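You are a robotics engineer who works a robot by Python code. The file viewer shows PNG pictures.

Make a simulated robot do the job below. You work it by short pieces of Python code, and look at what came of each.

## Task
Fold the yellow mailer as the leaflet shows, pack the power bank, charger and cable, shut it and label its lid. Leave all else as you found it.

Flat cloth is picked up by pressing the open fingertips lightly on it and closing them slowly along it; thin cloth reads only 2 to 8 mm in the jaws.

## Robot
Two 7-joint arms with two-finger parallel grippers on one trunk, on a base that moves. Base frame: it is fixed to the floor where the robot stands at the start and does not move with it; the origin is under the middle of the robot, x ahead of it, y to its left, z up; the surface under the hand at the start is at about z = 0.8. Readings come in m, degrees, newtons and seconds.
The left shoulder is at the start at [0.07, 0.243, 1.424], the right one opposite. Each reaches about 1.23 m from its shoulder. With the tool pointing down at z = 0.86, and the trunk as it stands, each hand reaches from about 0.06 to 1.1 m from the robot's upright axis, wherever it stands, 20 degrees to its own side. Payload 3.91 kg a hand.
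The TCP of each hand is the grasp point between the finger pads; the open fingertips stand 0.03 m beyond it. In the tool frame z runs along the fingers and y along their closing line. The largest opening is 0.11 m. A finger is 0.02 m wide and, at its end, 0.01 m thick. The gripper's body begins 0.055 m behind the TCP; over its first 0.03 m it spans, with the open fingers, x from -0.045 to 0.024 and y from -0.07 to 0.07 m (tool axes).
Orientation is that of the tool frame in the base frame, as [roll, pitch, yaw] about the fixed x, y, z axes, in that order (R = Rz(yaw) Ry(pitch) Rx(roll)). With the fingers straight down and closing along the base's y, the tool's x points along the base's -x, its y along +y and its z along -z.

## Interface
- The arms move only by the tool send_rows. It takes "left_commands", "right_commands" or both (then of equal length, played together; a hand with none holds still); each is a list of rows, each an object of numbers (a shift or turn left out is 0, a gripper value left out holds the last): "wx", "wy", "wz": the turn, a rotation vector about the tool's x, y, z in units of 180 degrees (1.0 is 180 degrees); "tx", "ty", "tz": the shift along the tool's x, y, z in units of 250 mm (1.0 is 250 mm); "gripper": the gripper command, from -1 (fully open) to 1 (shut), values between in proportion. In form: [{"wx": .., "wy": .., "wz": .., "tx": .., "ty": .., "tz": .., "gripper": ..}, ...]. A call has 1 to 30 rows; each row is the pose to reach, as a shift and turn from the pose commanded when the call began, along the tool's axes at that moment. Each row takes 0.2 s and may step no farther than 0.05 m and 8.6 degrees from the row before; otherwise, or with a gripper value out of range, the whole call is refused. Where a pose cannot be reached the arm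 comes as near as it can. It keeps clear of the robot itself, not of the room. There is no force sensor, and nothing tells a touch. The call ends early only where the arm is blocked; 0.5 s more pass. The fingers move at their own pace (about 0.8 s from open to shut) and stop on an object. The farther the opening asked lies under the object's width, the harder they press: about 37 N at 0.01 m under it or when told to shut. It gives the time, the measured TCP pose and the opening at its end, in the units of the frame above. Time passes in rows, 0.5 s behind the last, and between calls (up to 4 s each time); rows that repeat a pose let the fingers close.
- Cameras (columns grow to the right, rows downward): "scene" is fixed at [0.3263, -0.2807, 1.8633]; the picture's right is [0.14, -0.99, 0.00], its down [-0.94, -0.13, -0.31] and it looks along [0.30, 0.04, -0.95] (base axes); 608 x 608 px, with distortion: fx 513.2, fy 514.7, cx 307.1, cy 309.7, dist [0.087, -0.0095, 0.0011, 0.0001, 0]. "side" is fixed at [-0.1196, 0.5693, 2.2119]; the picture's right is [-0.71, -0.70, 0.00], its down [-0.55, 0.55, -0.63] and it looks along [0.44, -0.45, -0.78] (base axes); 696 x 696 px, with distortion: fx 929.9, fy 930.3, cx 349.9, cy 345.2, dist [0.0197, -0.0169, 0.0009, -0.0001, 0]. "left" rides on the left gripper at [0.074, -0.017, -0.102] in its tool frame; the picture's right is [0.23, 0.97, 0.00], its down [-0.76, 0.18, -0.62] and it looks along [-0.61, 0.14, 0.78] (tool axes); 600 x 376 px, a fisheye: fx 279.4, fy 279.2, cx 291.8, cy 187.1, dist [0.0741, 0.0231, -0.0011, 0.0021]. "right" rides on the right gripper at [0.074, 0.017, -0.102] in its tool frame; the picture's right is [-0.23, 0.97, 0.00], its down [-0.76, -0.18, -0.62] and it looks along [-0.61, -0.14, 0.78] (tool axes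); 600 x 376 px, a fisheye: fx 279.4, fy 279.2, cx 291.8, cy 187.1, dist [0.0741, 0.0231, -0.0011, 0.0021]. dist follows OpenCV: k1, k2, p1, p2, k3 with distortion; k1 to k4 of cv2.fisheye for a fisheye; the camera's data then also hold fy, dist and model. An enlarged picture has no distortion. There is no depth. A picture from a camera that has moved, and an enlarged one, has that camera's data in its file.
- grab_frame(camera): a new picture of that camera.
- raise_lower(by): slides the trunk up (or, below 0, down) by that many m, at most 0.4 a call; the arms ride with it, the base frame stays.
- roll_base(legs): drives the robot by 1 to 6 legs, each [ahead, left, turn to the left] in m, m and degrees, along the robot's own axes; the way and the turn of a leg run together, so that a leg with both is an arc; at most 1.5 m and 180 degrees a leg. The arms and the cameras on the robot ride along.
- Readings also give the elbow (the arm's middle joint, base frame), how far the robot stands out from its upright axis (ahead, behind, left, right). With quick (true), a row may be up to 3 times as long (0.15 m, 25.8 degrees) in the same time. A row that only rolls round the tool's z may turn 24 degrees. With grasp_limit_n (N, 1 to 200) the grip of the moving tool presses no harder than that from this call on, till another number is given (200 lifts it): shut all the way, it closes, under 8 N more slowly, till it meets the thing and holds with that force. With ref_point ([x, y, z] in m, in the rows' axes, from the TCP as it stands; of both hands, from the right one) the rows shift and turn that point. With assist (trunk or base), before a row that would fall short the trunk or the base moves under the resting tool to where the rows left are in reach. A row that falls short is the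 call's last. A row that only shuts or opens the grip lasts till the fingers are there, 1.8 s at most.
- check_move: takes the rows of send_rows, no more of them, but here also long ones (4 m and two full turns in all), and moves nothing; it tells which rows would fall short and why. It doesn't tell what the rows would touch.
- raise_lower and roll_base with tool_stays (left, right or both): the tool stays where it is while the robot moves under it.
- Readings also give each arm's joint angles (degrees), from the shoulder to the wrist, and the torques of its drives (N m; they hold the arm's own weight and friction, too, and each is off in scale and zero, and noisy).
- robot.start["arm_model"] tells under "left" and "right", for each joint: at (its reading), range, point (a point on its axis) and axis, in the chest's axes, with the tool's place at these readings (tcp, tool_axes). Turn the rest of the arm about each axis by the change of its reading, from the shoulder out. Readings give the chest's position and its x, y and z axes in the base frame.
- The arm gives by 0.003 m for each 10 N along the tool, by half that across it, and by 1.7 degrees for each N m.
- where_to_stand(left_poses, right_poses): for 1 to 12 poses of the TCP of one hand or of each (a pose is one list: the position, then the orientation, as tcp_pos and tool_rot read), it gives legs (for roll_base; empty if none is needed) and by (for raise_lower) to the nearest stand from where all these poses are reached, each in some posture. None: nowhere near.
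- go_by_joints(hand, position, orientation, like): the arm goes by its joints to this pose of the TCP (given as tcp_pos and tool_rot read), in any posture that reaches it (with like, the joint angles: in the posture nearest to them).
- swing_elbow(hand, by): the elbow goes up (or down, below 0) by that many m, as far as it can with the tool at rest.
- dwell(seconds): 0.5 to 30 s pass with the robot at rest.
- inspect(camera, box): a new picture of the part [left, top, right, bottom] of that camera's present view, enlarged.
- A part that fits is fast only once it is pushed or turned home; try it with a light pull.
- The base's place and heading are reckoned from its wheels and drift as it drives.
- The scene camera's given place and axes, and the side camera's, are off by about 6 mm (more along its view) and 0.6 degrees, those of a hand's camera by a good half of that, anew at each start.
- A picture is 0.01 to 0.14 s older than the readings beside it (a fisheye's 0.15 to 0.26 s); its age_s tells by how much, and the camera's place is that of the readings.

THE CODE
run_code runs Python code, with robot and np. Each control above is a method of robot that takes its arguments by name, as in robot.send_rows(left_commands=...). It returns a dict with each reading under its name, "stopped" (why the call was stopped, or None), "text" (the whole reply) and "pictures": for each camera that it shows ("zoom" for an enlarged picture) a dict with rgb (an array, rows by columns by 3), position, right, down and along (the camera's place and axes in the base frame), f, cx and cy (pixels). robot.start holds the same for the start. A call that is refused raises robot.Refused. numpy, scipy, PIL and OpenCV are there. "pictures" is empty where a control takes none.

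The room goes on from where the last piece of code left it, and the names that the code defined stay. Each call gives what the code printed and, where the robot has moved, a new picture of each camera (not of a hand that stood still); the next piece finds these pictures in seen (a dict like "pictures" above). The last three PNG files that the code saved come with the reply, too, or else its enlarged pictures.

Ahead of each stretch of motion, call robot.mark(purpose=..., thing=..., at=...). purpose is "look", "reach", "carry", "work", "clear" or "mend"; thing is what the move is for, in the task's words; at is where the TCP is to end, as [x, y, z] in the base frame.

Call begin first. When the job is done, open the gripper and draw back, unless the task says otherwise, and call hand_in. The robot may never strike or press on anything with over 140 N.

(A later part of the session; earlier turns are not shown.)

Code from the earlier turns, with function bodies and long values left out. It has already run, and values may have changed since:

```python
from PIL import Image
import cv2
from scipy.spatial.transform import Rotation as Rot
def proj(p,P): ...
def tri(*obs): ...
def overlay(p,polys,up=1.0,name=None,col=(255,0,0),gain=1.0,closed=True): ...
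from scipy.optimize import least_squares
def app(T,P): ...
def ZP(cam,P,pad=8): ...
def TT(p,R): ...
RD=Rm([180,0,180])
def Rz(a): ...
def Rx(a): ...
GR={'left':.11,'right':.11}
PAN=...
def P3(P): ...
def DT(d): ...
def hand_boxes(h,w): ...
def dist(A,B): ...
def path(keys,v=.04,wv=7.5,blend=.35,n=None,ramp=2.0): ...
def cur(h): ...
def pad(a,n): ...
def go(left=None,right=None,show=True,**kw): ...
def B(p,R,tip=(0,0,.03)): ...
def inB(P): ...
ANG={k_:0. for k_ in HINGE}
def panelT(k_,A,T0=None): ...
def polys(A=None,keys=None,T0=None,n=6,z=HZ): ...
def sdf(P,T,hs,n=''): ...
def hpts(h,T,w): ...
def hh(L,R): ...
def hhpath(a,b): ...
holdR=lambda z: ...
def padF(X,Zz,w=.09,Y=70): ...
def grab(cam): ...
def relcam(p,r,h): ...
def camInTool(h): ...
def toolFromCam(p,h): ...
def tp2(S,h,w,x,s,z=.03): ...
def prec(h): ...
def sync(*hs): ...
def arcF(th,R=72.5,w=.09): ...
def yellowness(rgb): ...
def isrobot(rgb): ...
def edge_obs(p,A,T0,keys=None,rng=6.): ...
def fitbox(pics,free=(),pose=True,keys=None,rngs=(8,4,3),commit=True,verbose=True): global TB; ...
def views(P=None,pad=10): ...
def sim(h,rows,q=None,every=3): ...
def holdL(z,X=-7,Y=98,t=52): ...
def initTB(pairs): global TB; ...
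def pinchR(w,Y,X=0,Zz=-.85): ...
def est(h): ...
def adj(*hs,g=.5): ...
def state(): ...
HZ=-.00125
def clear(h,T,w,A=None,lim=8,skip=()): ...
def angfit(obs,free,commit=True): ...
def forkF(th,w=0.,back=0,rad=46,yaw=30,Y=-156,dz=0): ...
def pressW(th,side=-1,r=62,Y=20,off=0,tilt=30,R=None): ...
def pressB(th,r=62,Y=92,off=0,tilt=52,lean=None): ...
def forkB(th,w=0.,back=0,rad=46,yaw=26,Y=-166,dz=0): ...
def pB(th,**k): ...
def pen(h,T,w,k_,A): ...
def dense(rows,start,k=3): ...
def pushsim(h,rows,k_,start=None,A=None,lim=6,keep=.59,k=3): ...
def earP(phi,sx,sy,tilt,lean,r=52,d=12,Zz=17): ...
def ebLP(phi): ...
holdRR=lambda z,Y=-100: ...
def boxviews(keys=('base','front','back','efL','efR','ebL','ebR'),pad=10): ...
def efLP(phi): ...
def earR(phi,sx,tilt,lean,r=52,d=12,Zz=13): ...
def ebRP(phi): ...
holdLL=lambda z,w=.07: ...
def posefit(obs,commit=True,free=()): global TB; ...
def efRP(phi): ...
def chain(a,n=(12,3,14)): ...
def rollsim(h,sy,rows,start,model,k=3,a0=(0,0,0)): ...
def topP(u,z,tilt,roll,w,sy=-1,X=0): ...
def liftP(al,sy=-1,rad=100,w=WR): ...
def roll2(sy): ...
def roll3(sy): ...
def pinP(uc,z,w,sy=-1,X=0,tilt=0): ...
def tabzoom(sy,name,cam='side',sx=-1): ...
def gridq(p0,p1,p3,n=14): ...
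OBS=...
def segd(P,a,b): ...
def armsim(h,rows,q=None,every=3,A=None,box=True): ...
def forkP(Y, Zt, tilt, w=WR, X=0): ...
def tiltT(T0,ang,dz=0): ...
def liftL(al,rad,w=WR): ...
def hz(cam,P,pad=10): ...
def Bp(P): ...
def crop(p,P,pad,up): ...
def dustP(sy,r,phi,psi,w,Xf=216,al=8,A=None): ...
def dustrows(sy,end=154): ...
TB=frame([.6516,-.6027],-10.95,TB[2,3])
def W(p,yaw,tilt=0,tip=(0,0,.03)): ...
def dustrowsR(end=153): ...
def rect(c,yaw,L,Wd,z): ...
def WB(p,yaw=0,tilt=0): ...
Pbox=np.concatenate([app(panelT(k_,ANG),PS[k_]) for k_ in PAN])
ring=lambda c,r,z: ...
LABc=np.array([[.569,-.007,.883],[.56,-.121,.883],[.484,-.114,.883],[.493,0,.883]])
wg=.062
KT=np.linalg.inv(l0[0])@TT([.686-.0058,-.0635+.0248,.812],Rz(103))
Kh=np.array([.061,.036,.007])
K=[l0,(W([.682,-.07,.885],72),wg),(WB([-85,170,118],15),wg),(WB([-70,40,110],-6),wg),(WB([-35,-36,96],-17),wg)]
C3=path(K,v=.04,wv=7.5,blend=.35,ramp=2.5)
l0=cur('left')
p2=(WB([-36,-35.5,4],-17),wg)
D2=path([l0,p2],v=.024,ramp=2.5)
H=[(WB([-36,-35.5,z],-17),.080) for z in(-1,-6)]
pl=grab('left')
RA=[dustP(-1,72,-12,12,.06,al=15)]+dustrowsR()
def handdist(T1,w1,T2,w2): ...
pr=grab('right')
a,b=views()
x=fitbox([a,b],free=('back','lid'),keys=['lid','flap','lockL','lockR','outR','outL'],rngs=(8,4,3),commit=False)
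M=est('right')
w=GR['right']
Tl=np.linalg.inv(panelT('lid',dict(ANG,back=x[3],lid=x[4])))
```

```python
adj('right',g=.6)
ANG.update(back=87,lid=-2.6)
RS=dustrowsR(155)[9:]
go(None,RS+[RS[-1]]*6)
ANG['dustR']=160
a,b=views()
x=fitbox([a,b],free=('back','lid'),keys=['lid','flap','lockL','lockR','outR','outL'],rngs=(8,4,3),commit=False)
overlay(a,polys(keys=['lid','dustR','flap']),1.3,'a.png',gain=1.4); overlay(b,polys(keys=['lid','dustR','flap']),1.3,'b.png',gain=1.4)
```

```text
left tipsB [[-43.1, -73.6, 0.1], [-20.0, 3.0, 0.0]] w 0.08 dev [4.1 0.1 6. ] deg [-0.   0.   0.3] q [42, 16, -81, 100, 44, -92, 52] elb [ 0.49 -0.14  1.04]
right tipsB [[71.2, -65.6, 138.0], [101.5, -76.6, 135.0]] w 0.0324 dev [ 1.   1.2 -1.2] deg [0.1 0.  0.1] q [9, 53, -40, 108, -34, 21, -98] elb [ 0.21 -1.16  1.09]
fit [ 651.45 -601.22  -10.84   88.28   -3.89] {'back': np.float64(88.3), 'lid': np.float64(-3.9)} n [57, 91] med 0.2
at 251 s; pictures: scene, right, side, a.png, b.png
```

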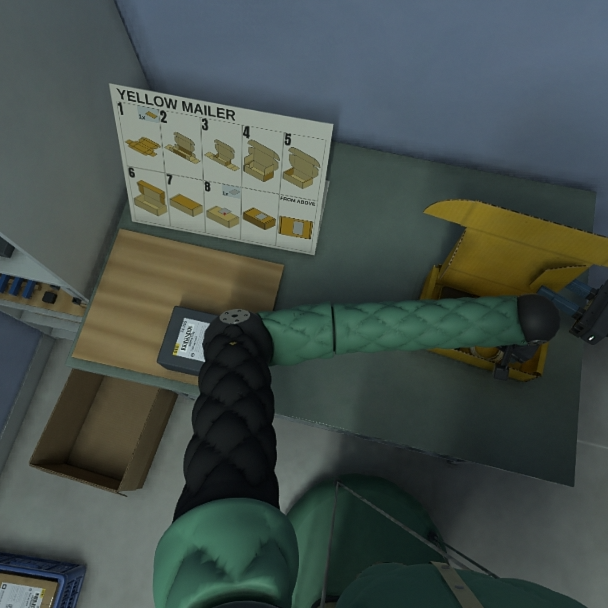

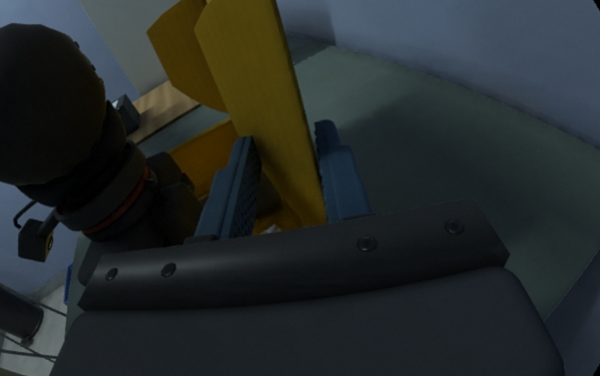

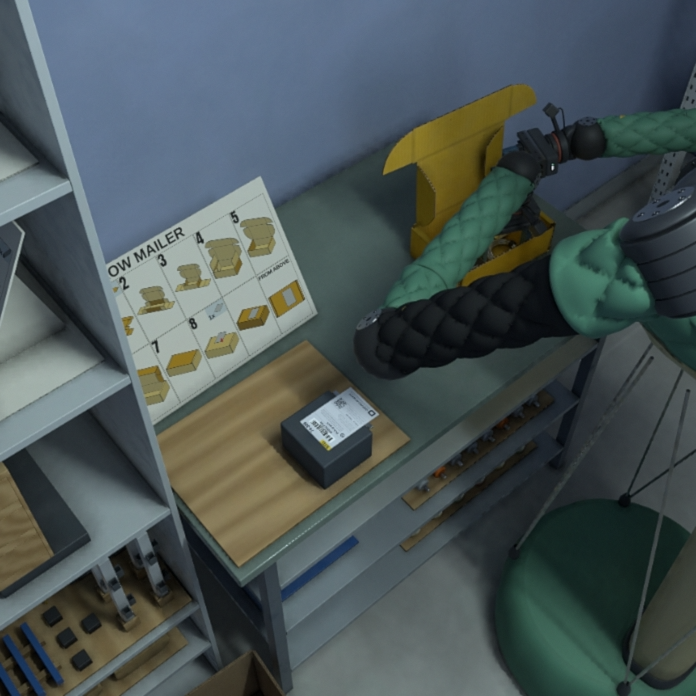

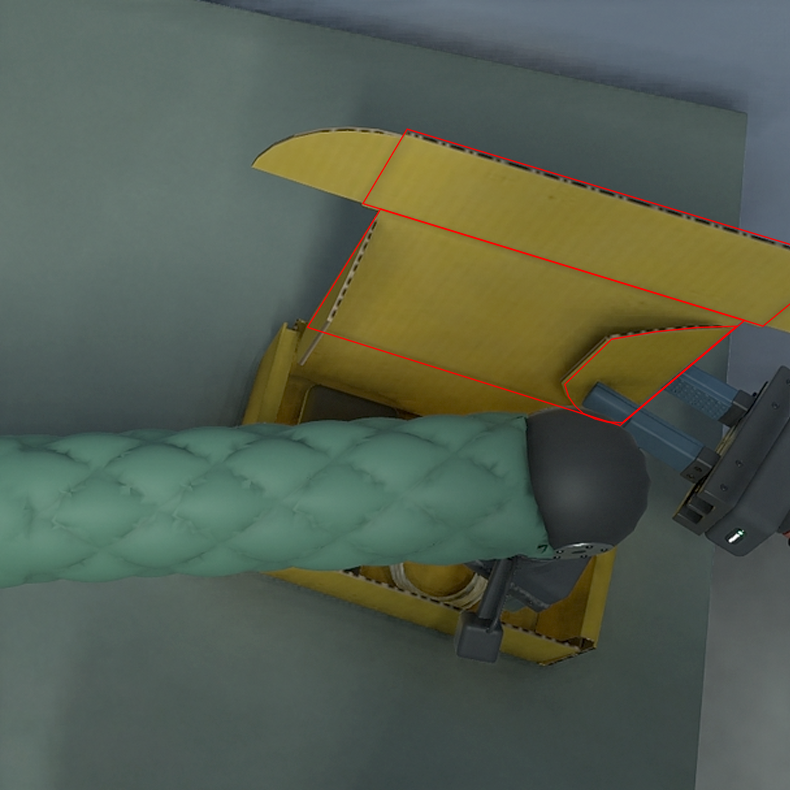

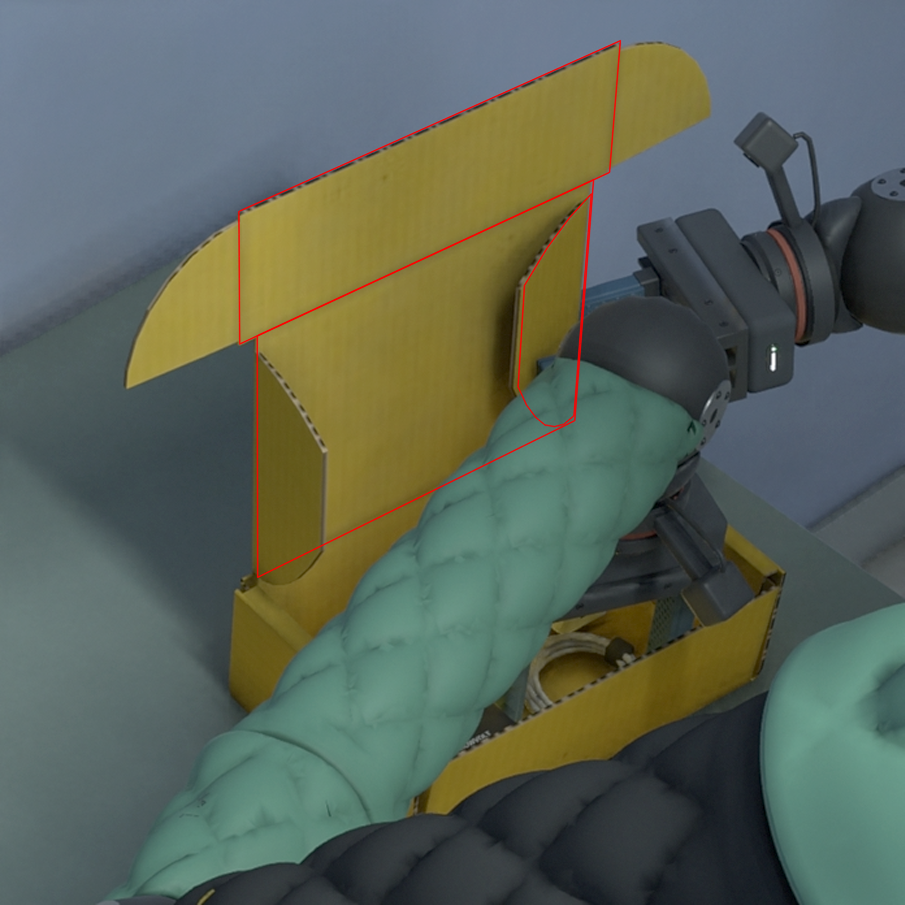

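```python
ANG.update(back=86.8,lid=-2.5,dustR=86)
def lidA(phi,A=None,**kw):
    A=dict(ANG if A is None else A); A.update(kw); A['lid']=180-phi-A['back']; return A
def pushP(sy,phi,rho,Yi=55,w=.1,tau=0,A=None):
    "inner fingertip's front edge on the outer face of lid/flap, rho mm from the lid hinge"
    A=lidA(phi,A); k_='flap' if rho>156 else 'lid'
    p=inB(app(panelT(k_,A),[(154.5+rho)/1000,sy*Yi/1000,-.0025]))
    return (B(np.ravel(p),Rx(-sy*tau)@RD,(.01,-sy*w/2,.03)),w)
r0=cur('right')
Ra=[dustP(-1,*k_,al=6) for k_ in[(50,146,20,.042),(50,132,20,.054),(51,116,20,.062),(53,99,20,.066),(58,80,20,.07)]]
r1=dustP(-1,105,35,16,.075,al=14,Xf=225)
r2=(B([135,-235,285],Rx(42)@Rz(-42)@RD),.085)
r3=(B([140,-125,312],Rx(6)@Rz(-6)@RD),.1); r4=(B([126,-105,298],RD),.1)
Rb=path([Ra[-1],r1,r2,r3,r4],v=.04,wv=8,blend=.4,ramp=1.5)
for i,(T,w) in enumerate(dense(Rb,Ra[-1],2)):
    c=clear('right',T,w,ANG,10)
    if c: print('R',i/2,c)
PH=[92,86,79,71,63,55]; PH2=[47,39,31,24,18,14,12]
S1=[pushP(-1,p,np.interp(p,[12,55,92],[208,208,222])) for p in PH]; S1b=[pushP(-1,p,208) for p in PH2]
S2=[pushP(-1,12,208,Yi,w,t) for Yi,w,t in[(52,.102,8),(48,.102,16),(44,.1,24),(41,.098,33)]]
S3=[pushP(-1,0,208,41,.098,33)]
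qr=armsim('right',Ra+Rb+S1+S1b+S2+S3,every=2,box=False); print(len(Ra),len(Rb))
l0=cur('left')
l1=(WB([-38,-33,104],-14),.08); l2=(B([-85,110,135],Rx(-12)@RD),.09); l3=(B([-122,210,150],Rx(-26)@RD,(0,-.05,.03)),.1)
Lb=path([l0,l1,l2,l3],v=.035,wv=7,blend=.35)
for i,(T,w) in enumerate(dense(Lb,l0,2)):
    c=clear('left',T,w,ANG,10)
    if c: print('L',i/2,c)
ql=armsim('left',Lb+[pushP(1,12,208,41,.098,33),pushP(1,0,208,41,.098,33)],every=2,box=False); print(len(Lb))
print(min(handdist(*pad([l0]*5+Lb,30)[i],*pad(Ra+Rb,30)[i]) for i in range(0,20,1)))
```

```text
R 0.0 ['dustR/tip-1 8.2']
0 [10, 54, -41, 107, -34, 22, -97] e0.000 elb [ 0.21 -1.16  1.1 ] minz 107 {}
2 [7, 56, -38, 108, -33, 23, -99] e0.000 elb [ 0.19 -1.17  1.11] minz 108 {}
4 [2, 57, -34, 108, -30, 26, -101] e0.000 elb [ 0.17 -1.18  1.12] minz 109 {}
6 [4, 64, -35, 107, -31, 30, -98] e0.000 elb [ 0.17 -1.21  1.17] minz 125 {}
8 [12, 69, -40, 107, -39, 36, -97] e0.000 elb [ 0.2  -1.23  1.22] minz 164 {}
10 [19, 71, -42, 108, -49, 42, -97] e0.000 elb [ 0.22 -1.24  1.25] minz 186 {}
12 [26, 71, -44, 108, -59, 49, -98] e0.000 elb [ 0.24 -1.24  1.26] minz 209 {}
14 [32, 71, -45, 109, -68, 57, -100] e0.000 elb [ 0.26 -1.24  1.27] minz 233 {}
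16 [38, 68, -47, 109, -77, 65, -102] e0.000 elb [ 0.29 -1.23  1.27] minz 254 {}
18 [45, 64, -50, 111, -86, 75, -104] e0.000 elb [ 0.33 -1.21  1.26] minz 271 {}
20 [51, 59, -54, 112, -95, 85, -106] e0.000 elb [ 0.38 -1.18  1.25] minz 287 {}
22 [57, 53, -59, 112, -103, 94, -109] e0.000 elb [ 0.43 -1.15  1.25] minz 303 {}
24 [59, 50, -63, 113, -107, 100, -112] e0.000 elb [ 0.46 -1.13  1.25] minz 300 {}
26 [57, 51, -63, 119, -107, 100, -107] e0.000 elb [ 0.44 -1.14  1.24] minz 298 {}
28 [55, 53, -64, 126, -109, 99, -103] e0.000 elb [ 0.42 -1.15  1.24] minz 282 {}
30 [51, 54, -66, 131, -112, 97, -99] e0.000 elb [ 0.4  -1.16  1.22] minz 250 {}
32 [47, 55, -69, 134, -117, 95, -96] e0.000 elb [ 0.38 -1.16  1.21] minz 211 {}
34 [43, 55, -72, 134, -123, 92, -95] e0.000 elb [ 0.37 -1.16  1.19] minz 165 {}
36 [40, 55, -73, 133, -127, 90, -95] e0.000 elb [ 0.36 -1.16  1.17] minz 130 {}
38 [37, 58, -72, 133, -127, 79, -98] e0.000 elb [ 0.33 -1.17  1.18] minz 108 {}
40 [32, 62, -70, 131, -124, 59, -104] e0.000 elb [ 0.29 -1.2   1.19] minz 79 {}
42 [27, 62, -70, 126, -123, 45, -111] e0.000 elb [ 0.26 -1.2   1.18] minz 21 {}
5 20
L 0.0 ['base/tip+1 -1.7', 'front/body 9.9']
L 0.5 ['base/tip+1 2.6']
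0 [42, 15, -81, 99, 44, -92, 51] e0.000 elb [ 0.49 -0.14  1.04] minz 5 {}
2 [44, 16, -78, 104, 47, -97, 55] e0.000 elb [ 0.5  -0.14  1.05] minz 65 {}
4 [44, 20, -74, 111, 50, -99, 59] e0.000 elb [ 0.49 -0.1   1.06] minz 111 {}
6 [41, 29, -69, 118, 53, -95, 61] e0.000 elb [ 0.46 -0.02  1.06] minz 120 {}
8 [37, 37, -64, 122, 57, -89, 60] e0.000 elb [0.41 0.05 1.07] minz 122 {}
10 [33, 46, -59, 124, 63, -81, 54] e0.000 elb [0.36 0.12 1.1 ] minz 114 {}
12 [29, 54, -56, 124, 71, -74, 46] e0.000 elb [0.32 0.17 1.13] minz 105 {}
14 [28, 39, -61, 120, 63, -71, 53] e0.000 elb [0.35 0.06 1.04] minz 64 {}
15 [26, 38, -62, 117, 61, -68, 50] e0.000 elb [0.34 0.06 1.03] minz 21 {}
14
(39, 'tip-1/back')
at 251 s; pictures: none, as the robot has not moved
```

```python
robot.mark(purpose='clear',thing='right dust flap of the mailer lid',at=Ra[-1][0][:3,3].tolist())
go(None,Ra,show=False)
robot.mark(purpose='reach',thing='lid of the yellow mailer',at=Rb[-1][0][:3,3].tolist())
go(Lb,Rb)
a,b=views()
x=fitbox([a,b],free=('back','lid'),keys=['lid','flap','lockL','lockR','outR','outL','front'],rngs=(6,4,3),commit=True)
overlay(a,polys(),1.3,'a.png',gain=1.4); overlay(b,polys(),1.3,'b.png',gain=1.4)
mz=[ZP(c,Bp([[-88,sy*108,0],[-70,sy*130,80]]),3) for c in('scene','side') for sy in(1,-1)]
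ims=[cv2.resize(overlay(p,[],1,gain=1.6),(600,600)) for p in mz]
Image.fromarray(np.vstack([np.hstack(ims[:2]),np.hstack(ims[2:])])).save('c.png')
```

```text
left tipsB [[-119.3, 208.0, 149.9], [-120.0, 298.3, 106.4]] w 0.1002 dev [ 2.3 -1.9  0.1] deg [0.3 0.  0.4] q [29, 55, -55, 125, 71, -72, 46] elb [0.31 0.18 1.14]
right tipsB [[127.0, -152.1, 299.7], [127.3, -52.3, 299.6]] w 0.0998 dev [1.2 2.8 1.7] deg [-0.1  0.2 -0.1] q [59, 50, -63, 115, -107, 100, -110] elb [ 0.46 -1.13  1.25]
fit [ 650.03 -601.51  -10.82   87.59   -4.91] {'back': np.float64(87.6), 'lid': np.float64(-4.9)} n [61, 96] med 0.22
at 258 s; pictures: scene, right, left, side, a.png, b.png, c.png
```

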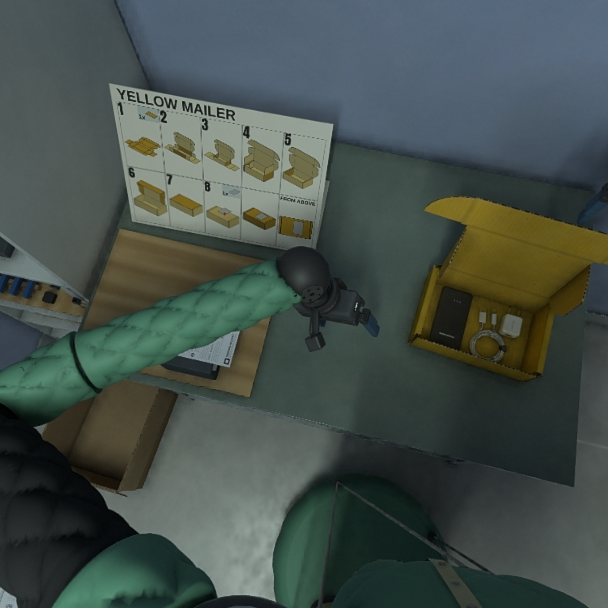

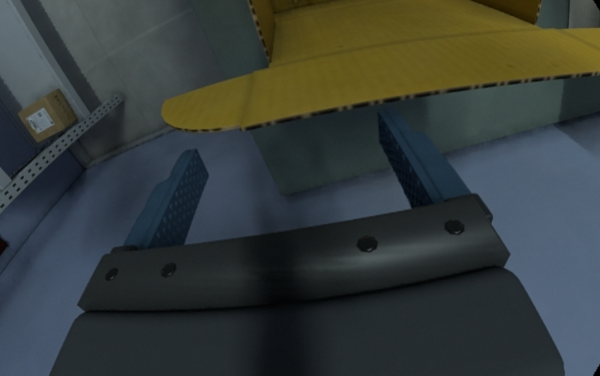

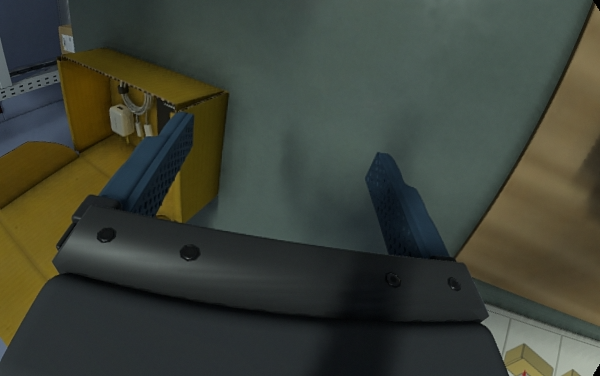

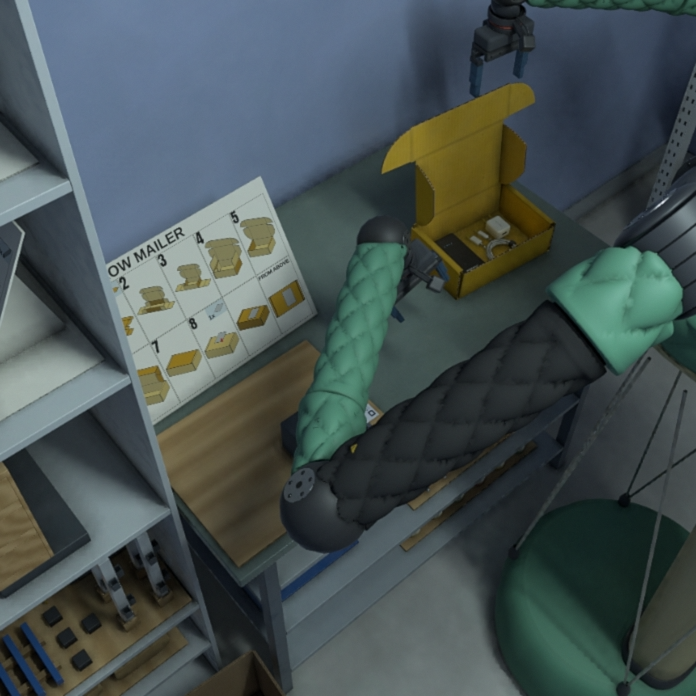

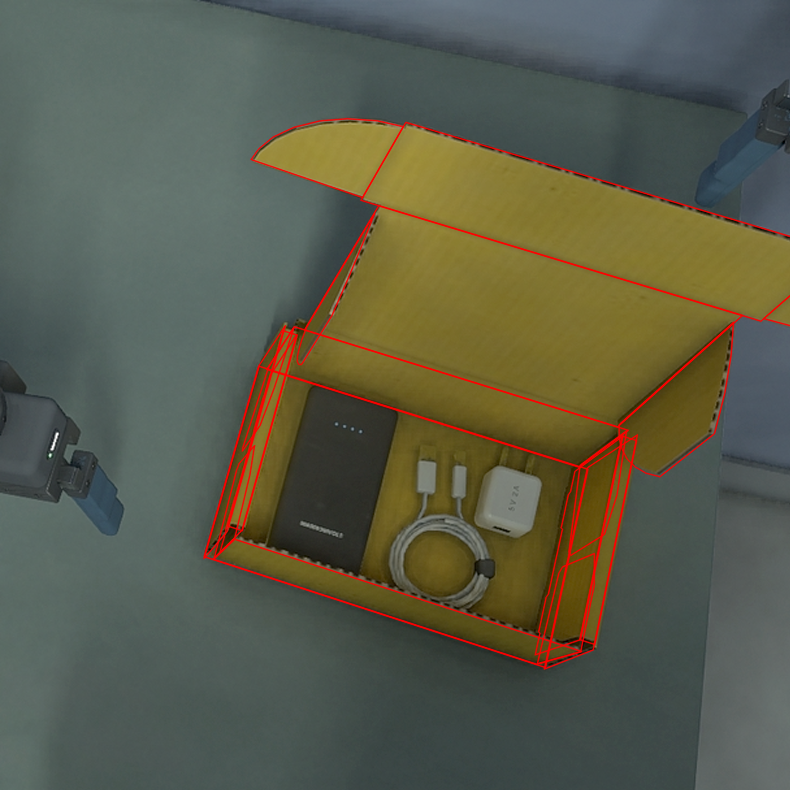

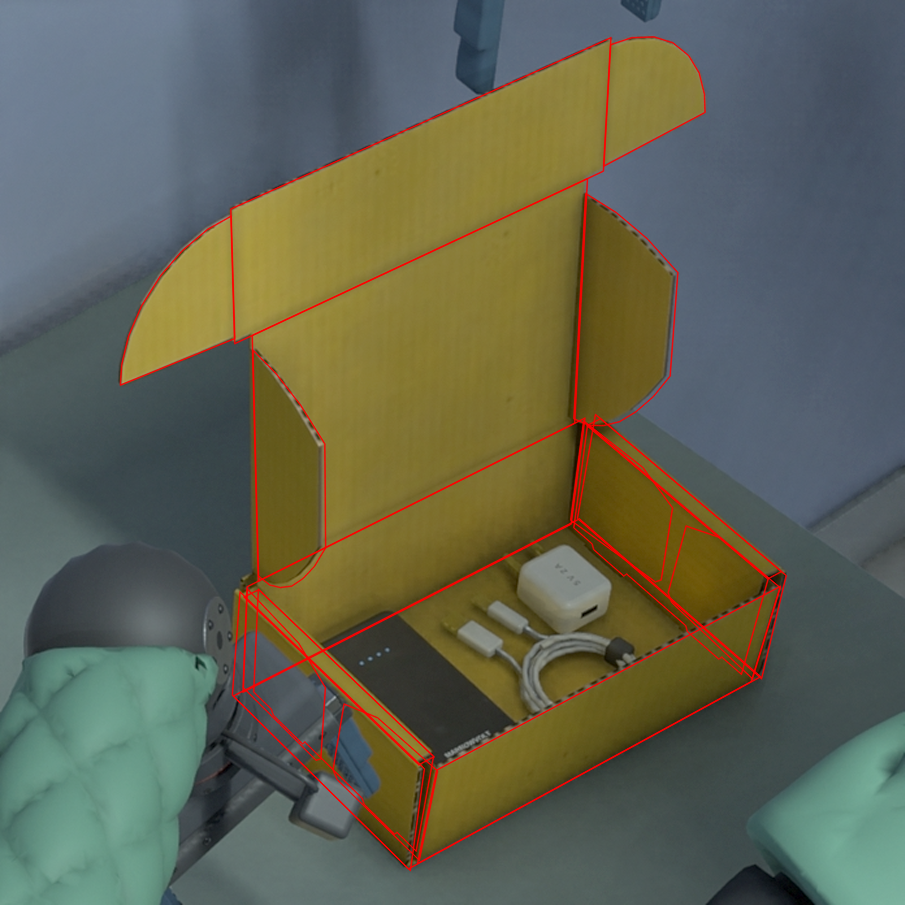

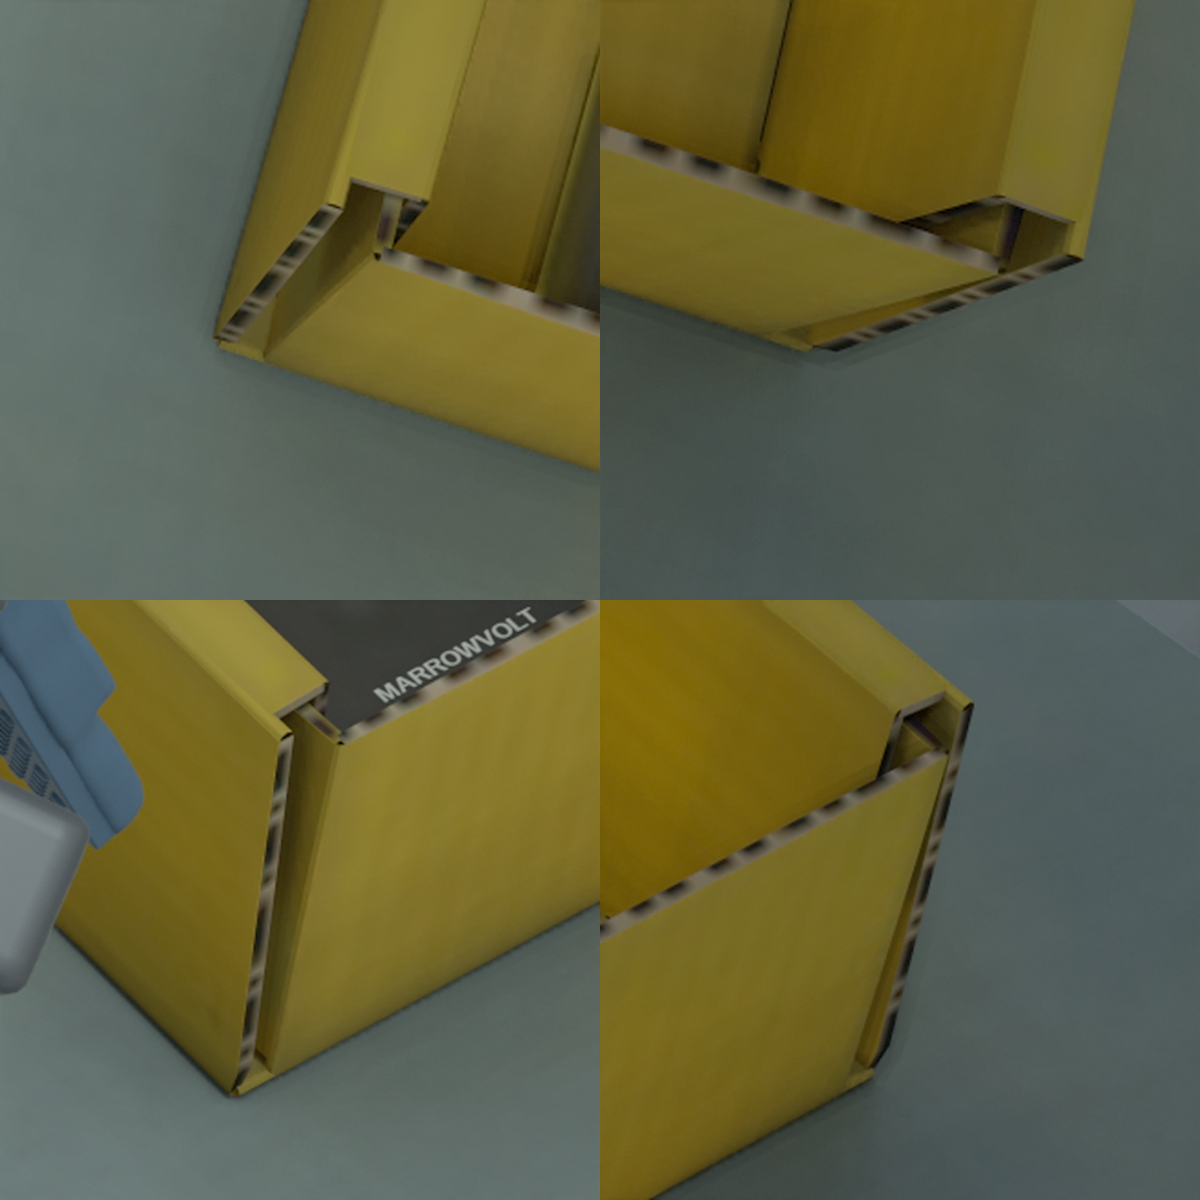

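```python
def px(p,u,v,n=600): s=p['rgb'].shape[0]/n; return (p,(u+.5)*s-.5,(v+.5)*s-.5)
sL,sR,dL,dR=mz
for nme,o in[('outL top',(px(sL,335,205),px(dL,287,136))),('frontL top',(px(sL,378,256),px(dL,341,143))),('outL bot',(px(sL,218,340),px(dL,234,491))),('stripL in',(px(sL,427,203),px(dL,326,86))),
             ('outR top',(px(sR,478,259),px(dR,370,106))),('frontR top',(px(sR,402,271),px(dR,345,152))),('stripR in',(px(sR,402,198),px(dR,299,110))),('outR bot',(px(sR,216,348),px(dR,273,470)))]:
    r=tri(*o); P=r[0] if isinstance(r,tuple) else r
    print(nme,np.round(inB(np.array(P)),1), r[1] if isinstance(r,tuple) else '')
```

```text
outL top [-75.1 123.7  75.3] [0.0001, 0.0001]
frontL top [-78.9 116.5  72.9] [0.0001, 0.0001]
outL bot [-73.7 123.3  -2.9] [0.0, 0.0]
stripL in [-70.9 112.9  75.5] [0.0003, 0.0003]
outR top [ -76.1 -126.    75.8] [0.0001, 0.0001]
frontR top [ -79.8 -118.3   73.5] [0.0002, 0.0002]
stripR in [ -72.3 -114.8   78.1] [0.0002, 0.0002]
outR bot [ -74.3 -125.8   -3.1] [0.0001, 0.0001]
at 258 s; pictures: none, as the robot has not moved
```

```python
TB=TB@TT([.002,-.0008,0],np.eye(3)); ANG.update(front=86.2,back=86.8,lid=-4,dustR=85)
adj('right',g=.7); adj('left',g=.7)
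S1=[pushP(-1,p,np.interp(p,[12,55,92],[208,208,222])) for p in [95,91,86,80,73,66,59,52]]
prev=cur('right')
for T,w in S1: print(np.round(dist(prev[0],T),3),end=' '); prev=(T,w)
robot.mark(purpose='work',thing='lid of the yellow mailer: swing it shut',at=S1[-1][0][:3,3].tolist())
go(None,S1)
ANG.update(lidA(52))
a,b=views()
x=fitbox([a,b],free=('back','lid','flap'),keys=['lid','flap','lockL','lockR'],pose=False,rngs=(8,4,3),commit=False)
overlay(a,polys(),1.3,'a.png',gain=1.4); overlay(b,polys(),1.3,'b.png',gain=1.4)
```

```text
[0.014 0.367] [0.015 0.   ] [0.019 0.   ] [0.023 0.   ] [0.027 0.   ] [0.026 0.   ] [0.026 0.   ] [0.026 0.   ] left tipsB [[-119.5, 208.1, 149.8], [-119.8, 298.3, 106.2]] w 0.1002 dev [ 0.3 -0.6 -0.1] deg [0.1 0.  0.1] q [29, 55, -55, 125, 71, -72, 46] elb [0.31 0.17 1.14]
right tipsB [[-35.8, -155.6, 239.1], [-35.3, -55.8, 239.8]] w 0.0998 dev [ 0.3 -0.9 -1.6] deg [ 0.4 -0.1 -0.3] q [50, 55, -66, 133, -114, 96, -98] elb [ 0.39 -1.16  1.22]
fit [ 651.84 -602.67  -10.82   96.58   25.59   19.69] {'back': np.float64(96.6), 'lid': np.float64(25.6), 'flap': np.float64(19.7)} n [1, 5] med 0.1
at 260 s; pictures: scene, right, side, a.png, b.png
```

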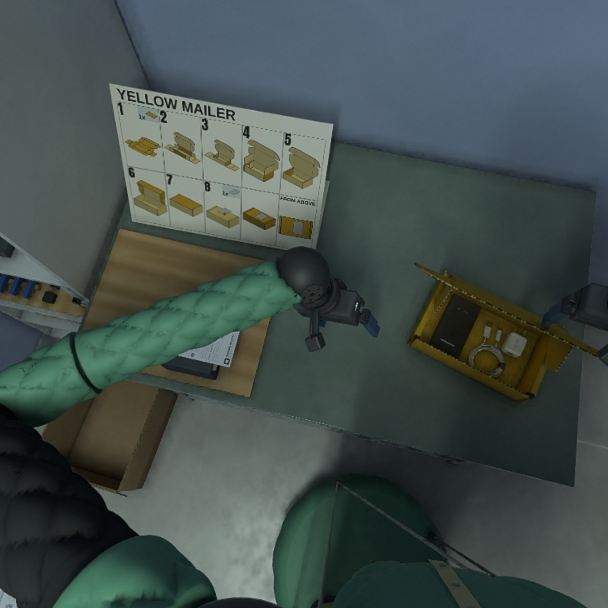

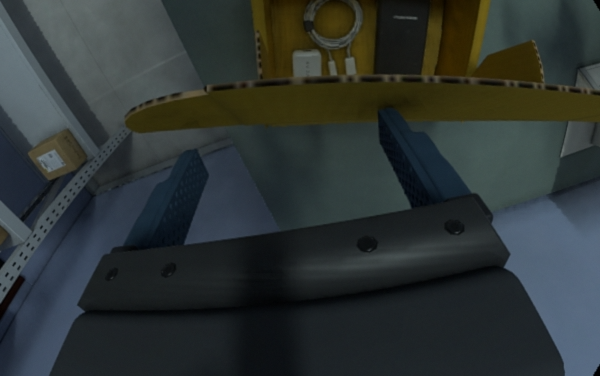

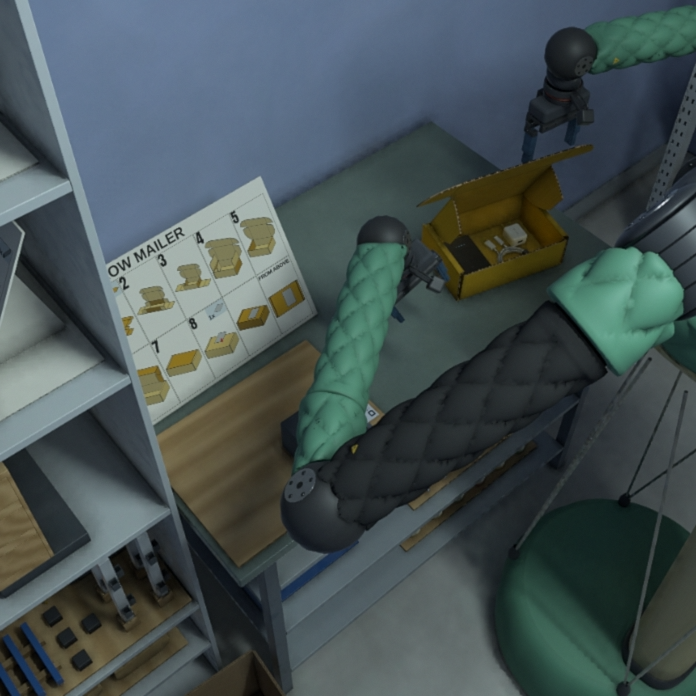

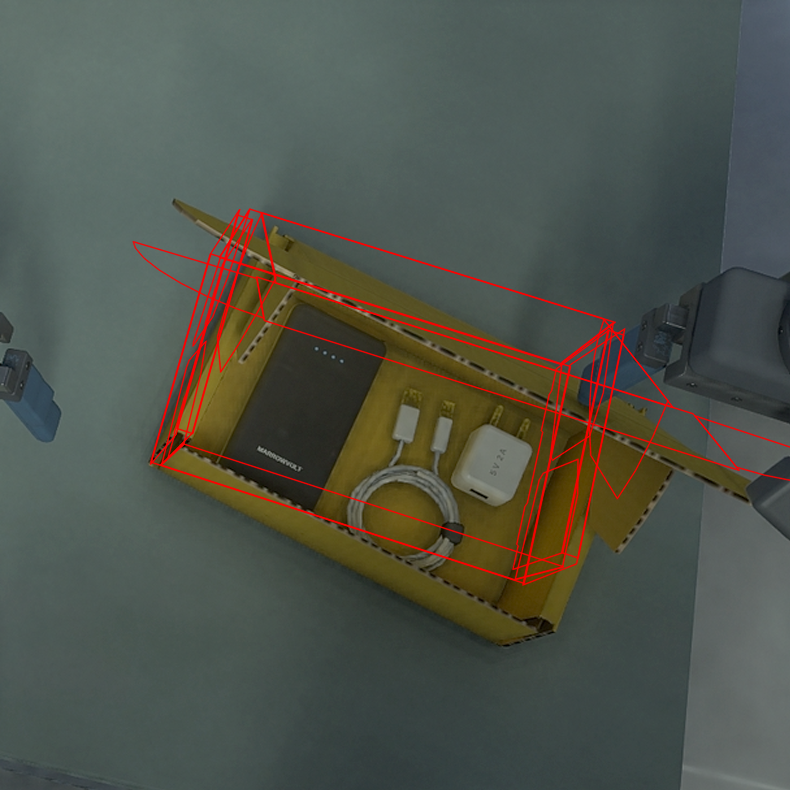

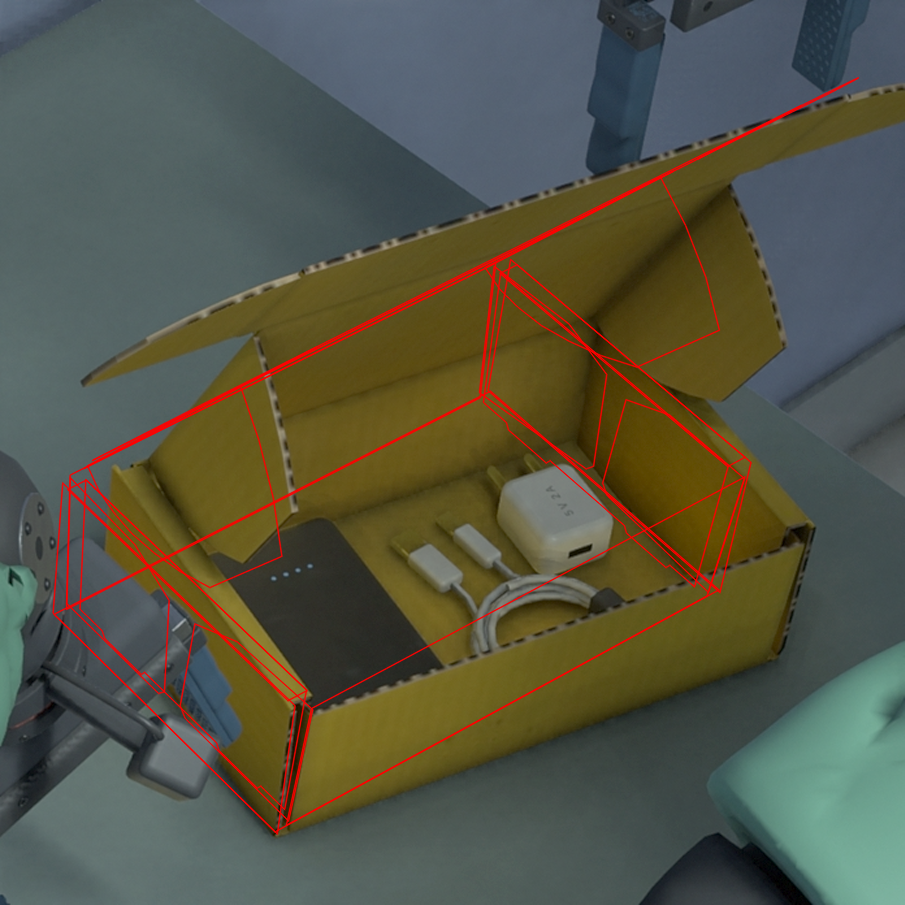

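```python
Pv=np.array([[.52,-.78,.8],[.76,-.44,.8],[.56,-.44,1.07],[.6,-.83,1.07],[.72,-.78,.88]])
a=ZP('scene',Pv,3); b=ZP('side',Pv,3)
overlay(a,[],1.8,'a.png',gain=1.6); overlay(b,[],1.6,'b.png',gain=1.6)
z=hz('right',np.array([[.66,-.73,.88],[.62,-.76,.95],[.7,-.74,.88]]),25); overlay(z,[],1.5,'c.png',gain=1.8)
```

```text
at 260 s; pictures: a.png, b.png, c.png
```

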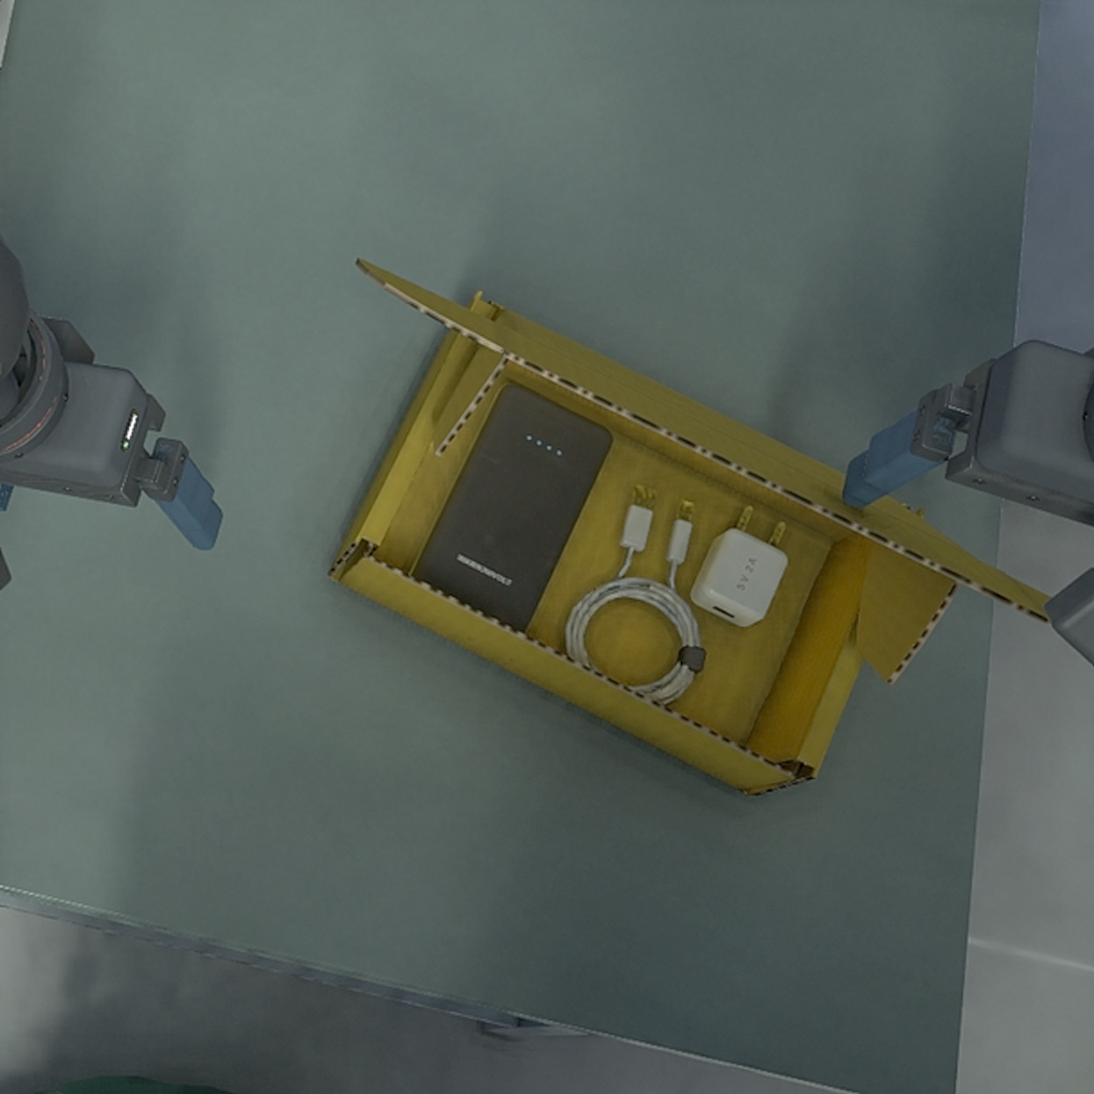

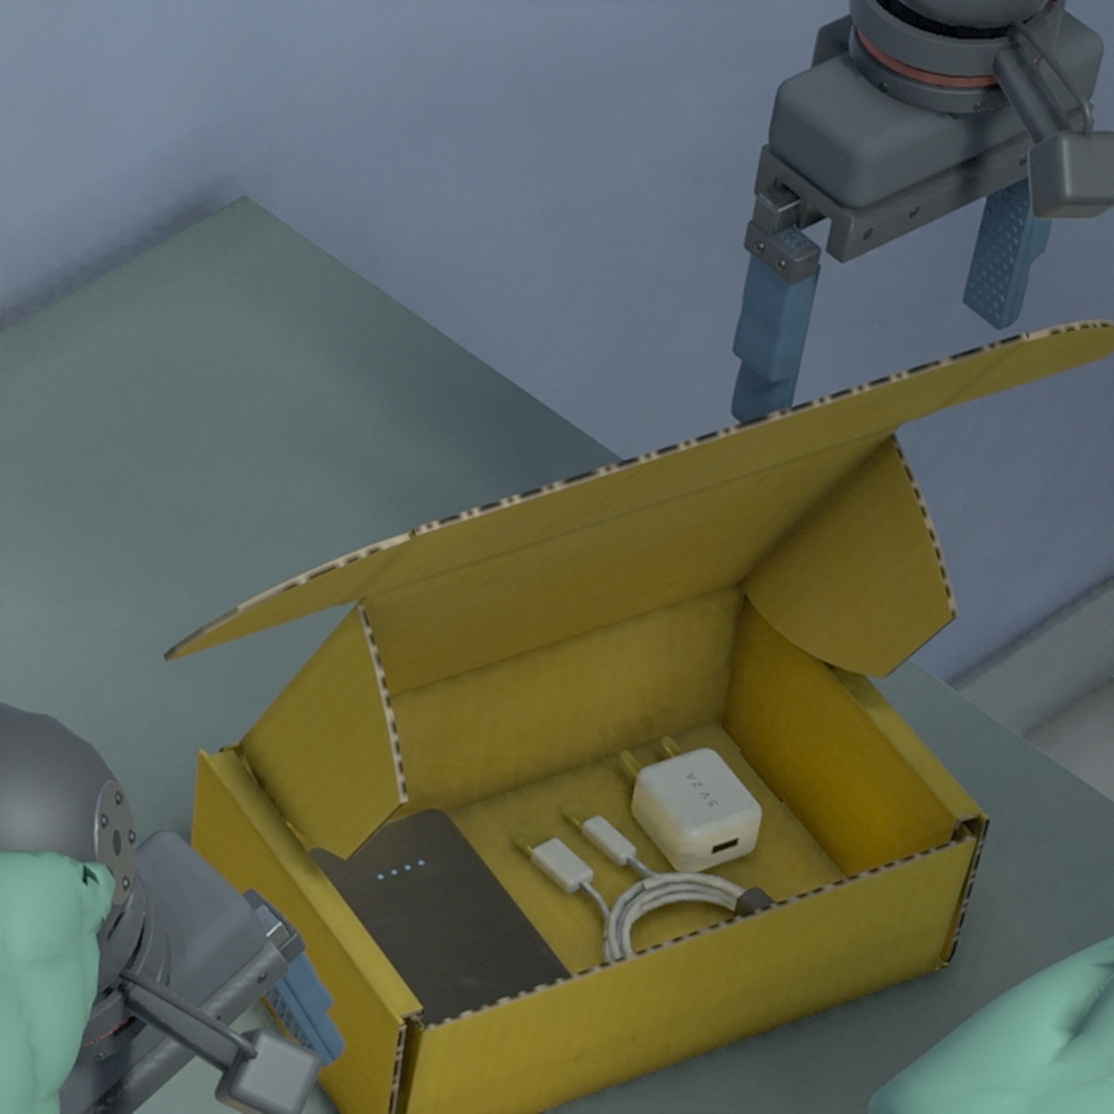

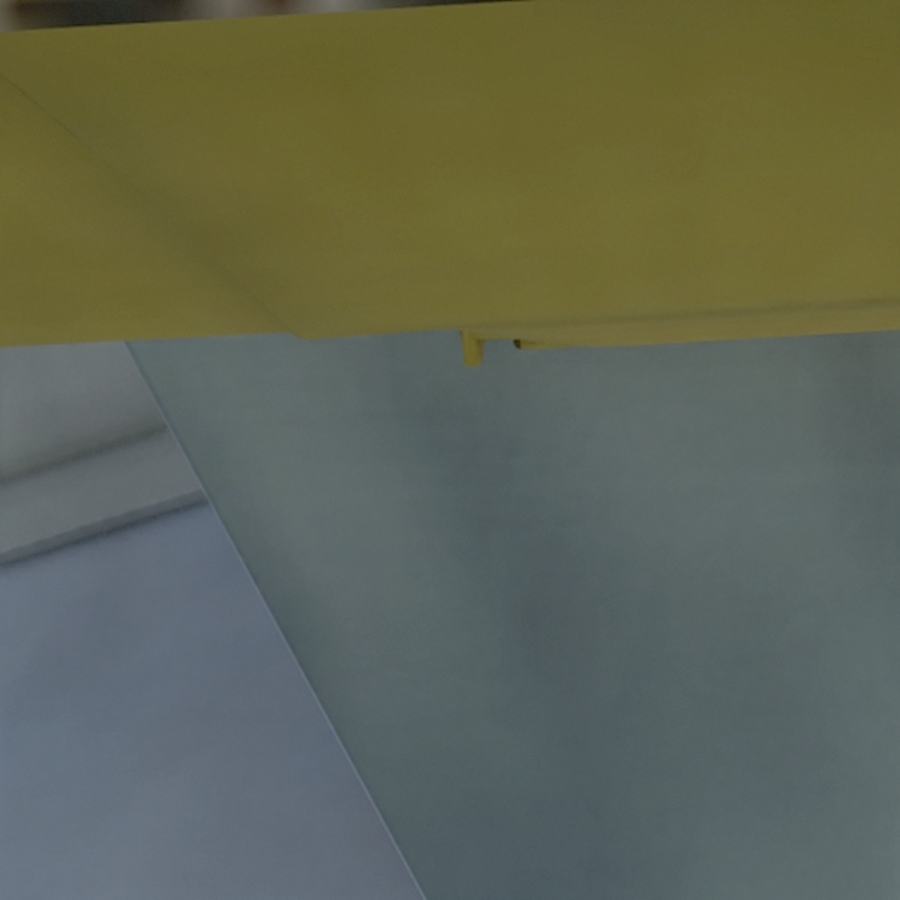

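```python
def fit6(obs,free,dof=(0,1,2,3,4,5),commit=False):
    global TB
    T00=TB.copy()
    def un(x):
        v=np.zeros(6); v[list(dof)]=x[:len(dof)]
        return dict(ANG,**dict(zip(free,x[len(dof):]))),T00@TT(v[:3]/1000,Rot.from_euler('xyz',v[3:],degrees=True).as_matrix())
    x0=np.r_[np.zeros(len(dof)),[ANG[k_] for k_ in free]]
    def res(x):
        A,T0=un(x); out=[]
        for p,up,k_,q,uv in obs:
            u=(np.array(uv)+.5)/up-.5; q=np.array(q,float); T=panelT(k_,A,T0); sc_=np.linalg.norm(app(T,P3([q.reshape(-1,2)[0]]))[0]-p['position'])/p['f']*1000
            if q.ndim==1: out+=list((proj(p,app(T,P3([q])+[0,0,HZ]))[0]-u)*sc_)
            else:
                E=proj(p,app(T,P3(q[0]+(q[1]-q[0])*np.linspace(0,1,12)[:,None])+[0,0,HZ])); j=min(np.argmin(np.linalg.norm(E-u,axis=1)),10)
                t=E[j+1]-E[j]; t/=np.linalg.norm(t); out.append(sc_*(t[0]*(u-E[j])[1]-t[1]*(u-E[j])[0]))
        return np.r_[out,(x-x0)*1e-2]
    s=least_squares(res,x0); A,T0=un(s.x)
    print('pos',np.round(T0[:3,3]*1000,1),'rpy',np.round(Rot.from_matrix(T0[:3,:3]).as_euler('xyz',degrees=True),1),{k_:round(float(A[k_]),1) for k_ in free},'res',np.round(s.fun[:-len(x0)],1))
    if commit: TB=T0; ANG.update(A)
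    return A,T0
obs=[(a,1.8,'outL',(-78,124.5),(329,576)),(a,1.8,'outL',(-78,203),(358,540)),(a,1.8,'outL',(78,203),(480,292)),(a,1.8,'outR',(-78,-203),(814,776)),(a,1.8,'front',(-153,117.4),(367,558)),(a,1.8,'front',(-153,-117.4),(793,778)),(a,1.8,'lockL',(317.5,192),(357,262)),(a,1.8,'dustL',(284.5,178.5),(440,454)),(a,1.8,'dustR',(284.5,-178.5),(892,681)),(a,1.8,'back',(154.5,117.4),(492,303)),
(b,1.6,'outL',(-78,203),(404,1020)),(b,1.6,'outL',(78,203),(201,752)),(b,1.6,'outR',(-78,-203),(988,818)),(b,1.6,'outR',(-78,-124.5),(948,963)),(b,1.6,'front',(-153,117.4),(424,1027)),(b,1.6,'lockL',(317.5,192),(167,657)),(b,1.6,'flap',(388.5,121.5),(412,532)),(b,1.6,'flap',(388.5,-121.5),(1026,337)),(b,1.6,'dustL',(284.5,178.5),(404,802)),(b,1.6,'dustR',(284.5,-178.5),(954,615)),(b,1.6,'dustL',(301.5,110.5),(361,605)),(b,1.6,'dustR',(301.5,-110.5),(896,437)),(b,1.6,'back',(154.5,117.4),(222,748))]
A,T0=fit6(obs,('back','lid','flap','front','dustL','dustR'))
A,T0=fit6(obs,('back','lid','flap','front','dustL','dustR'),dof=(0,1,5),commit=True)
overlay(a,polys(),1.8,'a.png',gain=1.6); overlay(b,polys(),1.6,'b.png',gain=1.6); state()
```

```text
pos [ 627.  -609.   800.7] rpy [  0.2   0.5 -20.6] {'back': 91.0, 'lid': 28.6, 'flap': 2.0, 'front': 85.4, 'dustL': 86.2, 'dustR': 87.2} res [-1.   0.6  0.1  0.5  0.8 -0.7  0.8 -0.4 -0.7 -0.6  1.7 -0.1  0.5 -1.5 -0.5  0.1 -0.3  0.6 -0.3 -1.  -0.4  0.6  0.2 -1.  -0.6  0.1  0.5  0.9  0.8  0.9 -0.6
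  0.4  0.9 -0.2  0.9 -0.4  0.5  0.   0.5  1.1 -0.8  0.7 -0.7 -1.  -0.3  0.7]
pos [ 626.9 -608.8  802.5] rpy [  0.    0.  -20.7] {'back': 90.9, 'lid': 28.4, 'flap': 2.0, 'front': 85.7, 'dustL': 86.5, 'dustR': 87.4} res [-1.1  0.5 -0.5  0.7  0.7 -1.   0.6  0.  -1.1 -0.7  1.7 -0.  -0.7 -1.4 -1.   0.4 -0.8  0.8 -0.4 -1.3 -0.4  0.8  0.4 -1.9 -0.1 -0.2  0.8  0.1  0.6  0.8 -0.7
  0.5  0.8  0.1  1.3 -0.9  0.7 -0.2  0.7  0.5 -0.8  0.5 -0.2 -1.8 -0.2 -0.3]
left tipsB [[-132.2, 199.1, 149.8], [-147.9, 288.0, 106.2]] w 0.1002 dev [ 0.4 -0.6 -0.1] deg [0.1 0.  0.1] q [29, 55, -55, 125, 71, -72, 46] elb [0.31 0.17 1.14]
right tipsB [[12.6, -144.9, 239.1], [-4.0, -46.5, 239.8]] w 0.0998 dev [ 0.5 -0.8 -1.6] deg [ 0.4 -0.1 -0.3] q [50, 55, -66, 133, -114, 96, -98] elb [ 0.39 -1.16  1.22]
at 260 s; pictures: a.png, b.png
```

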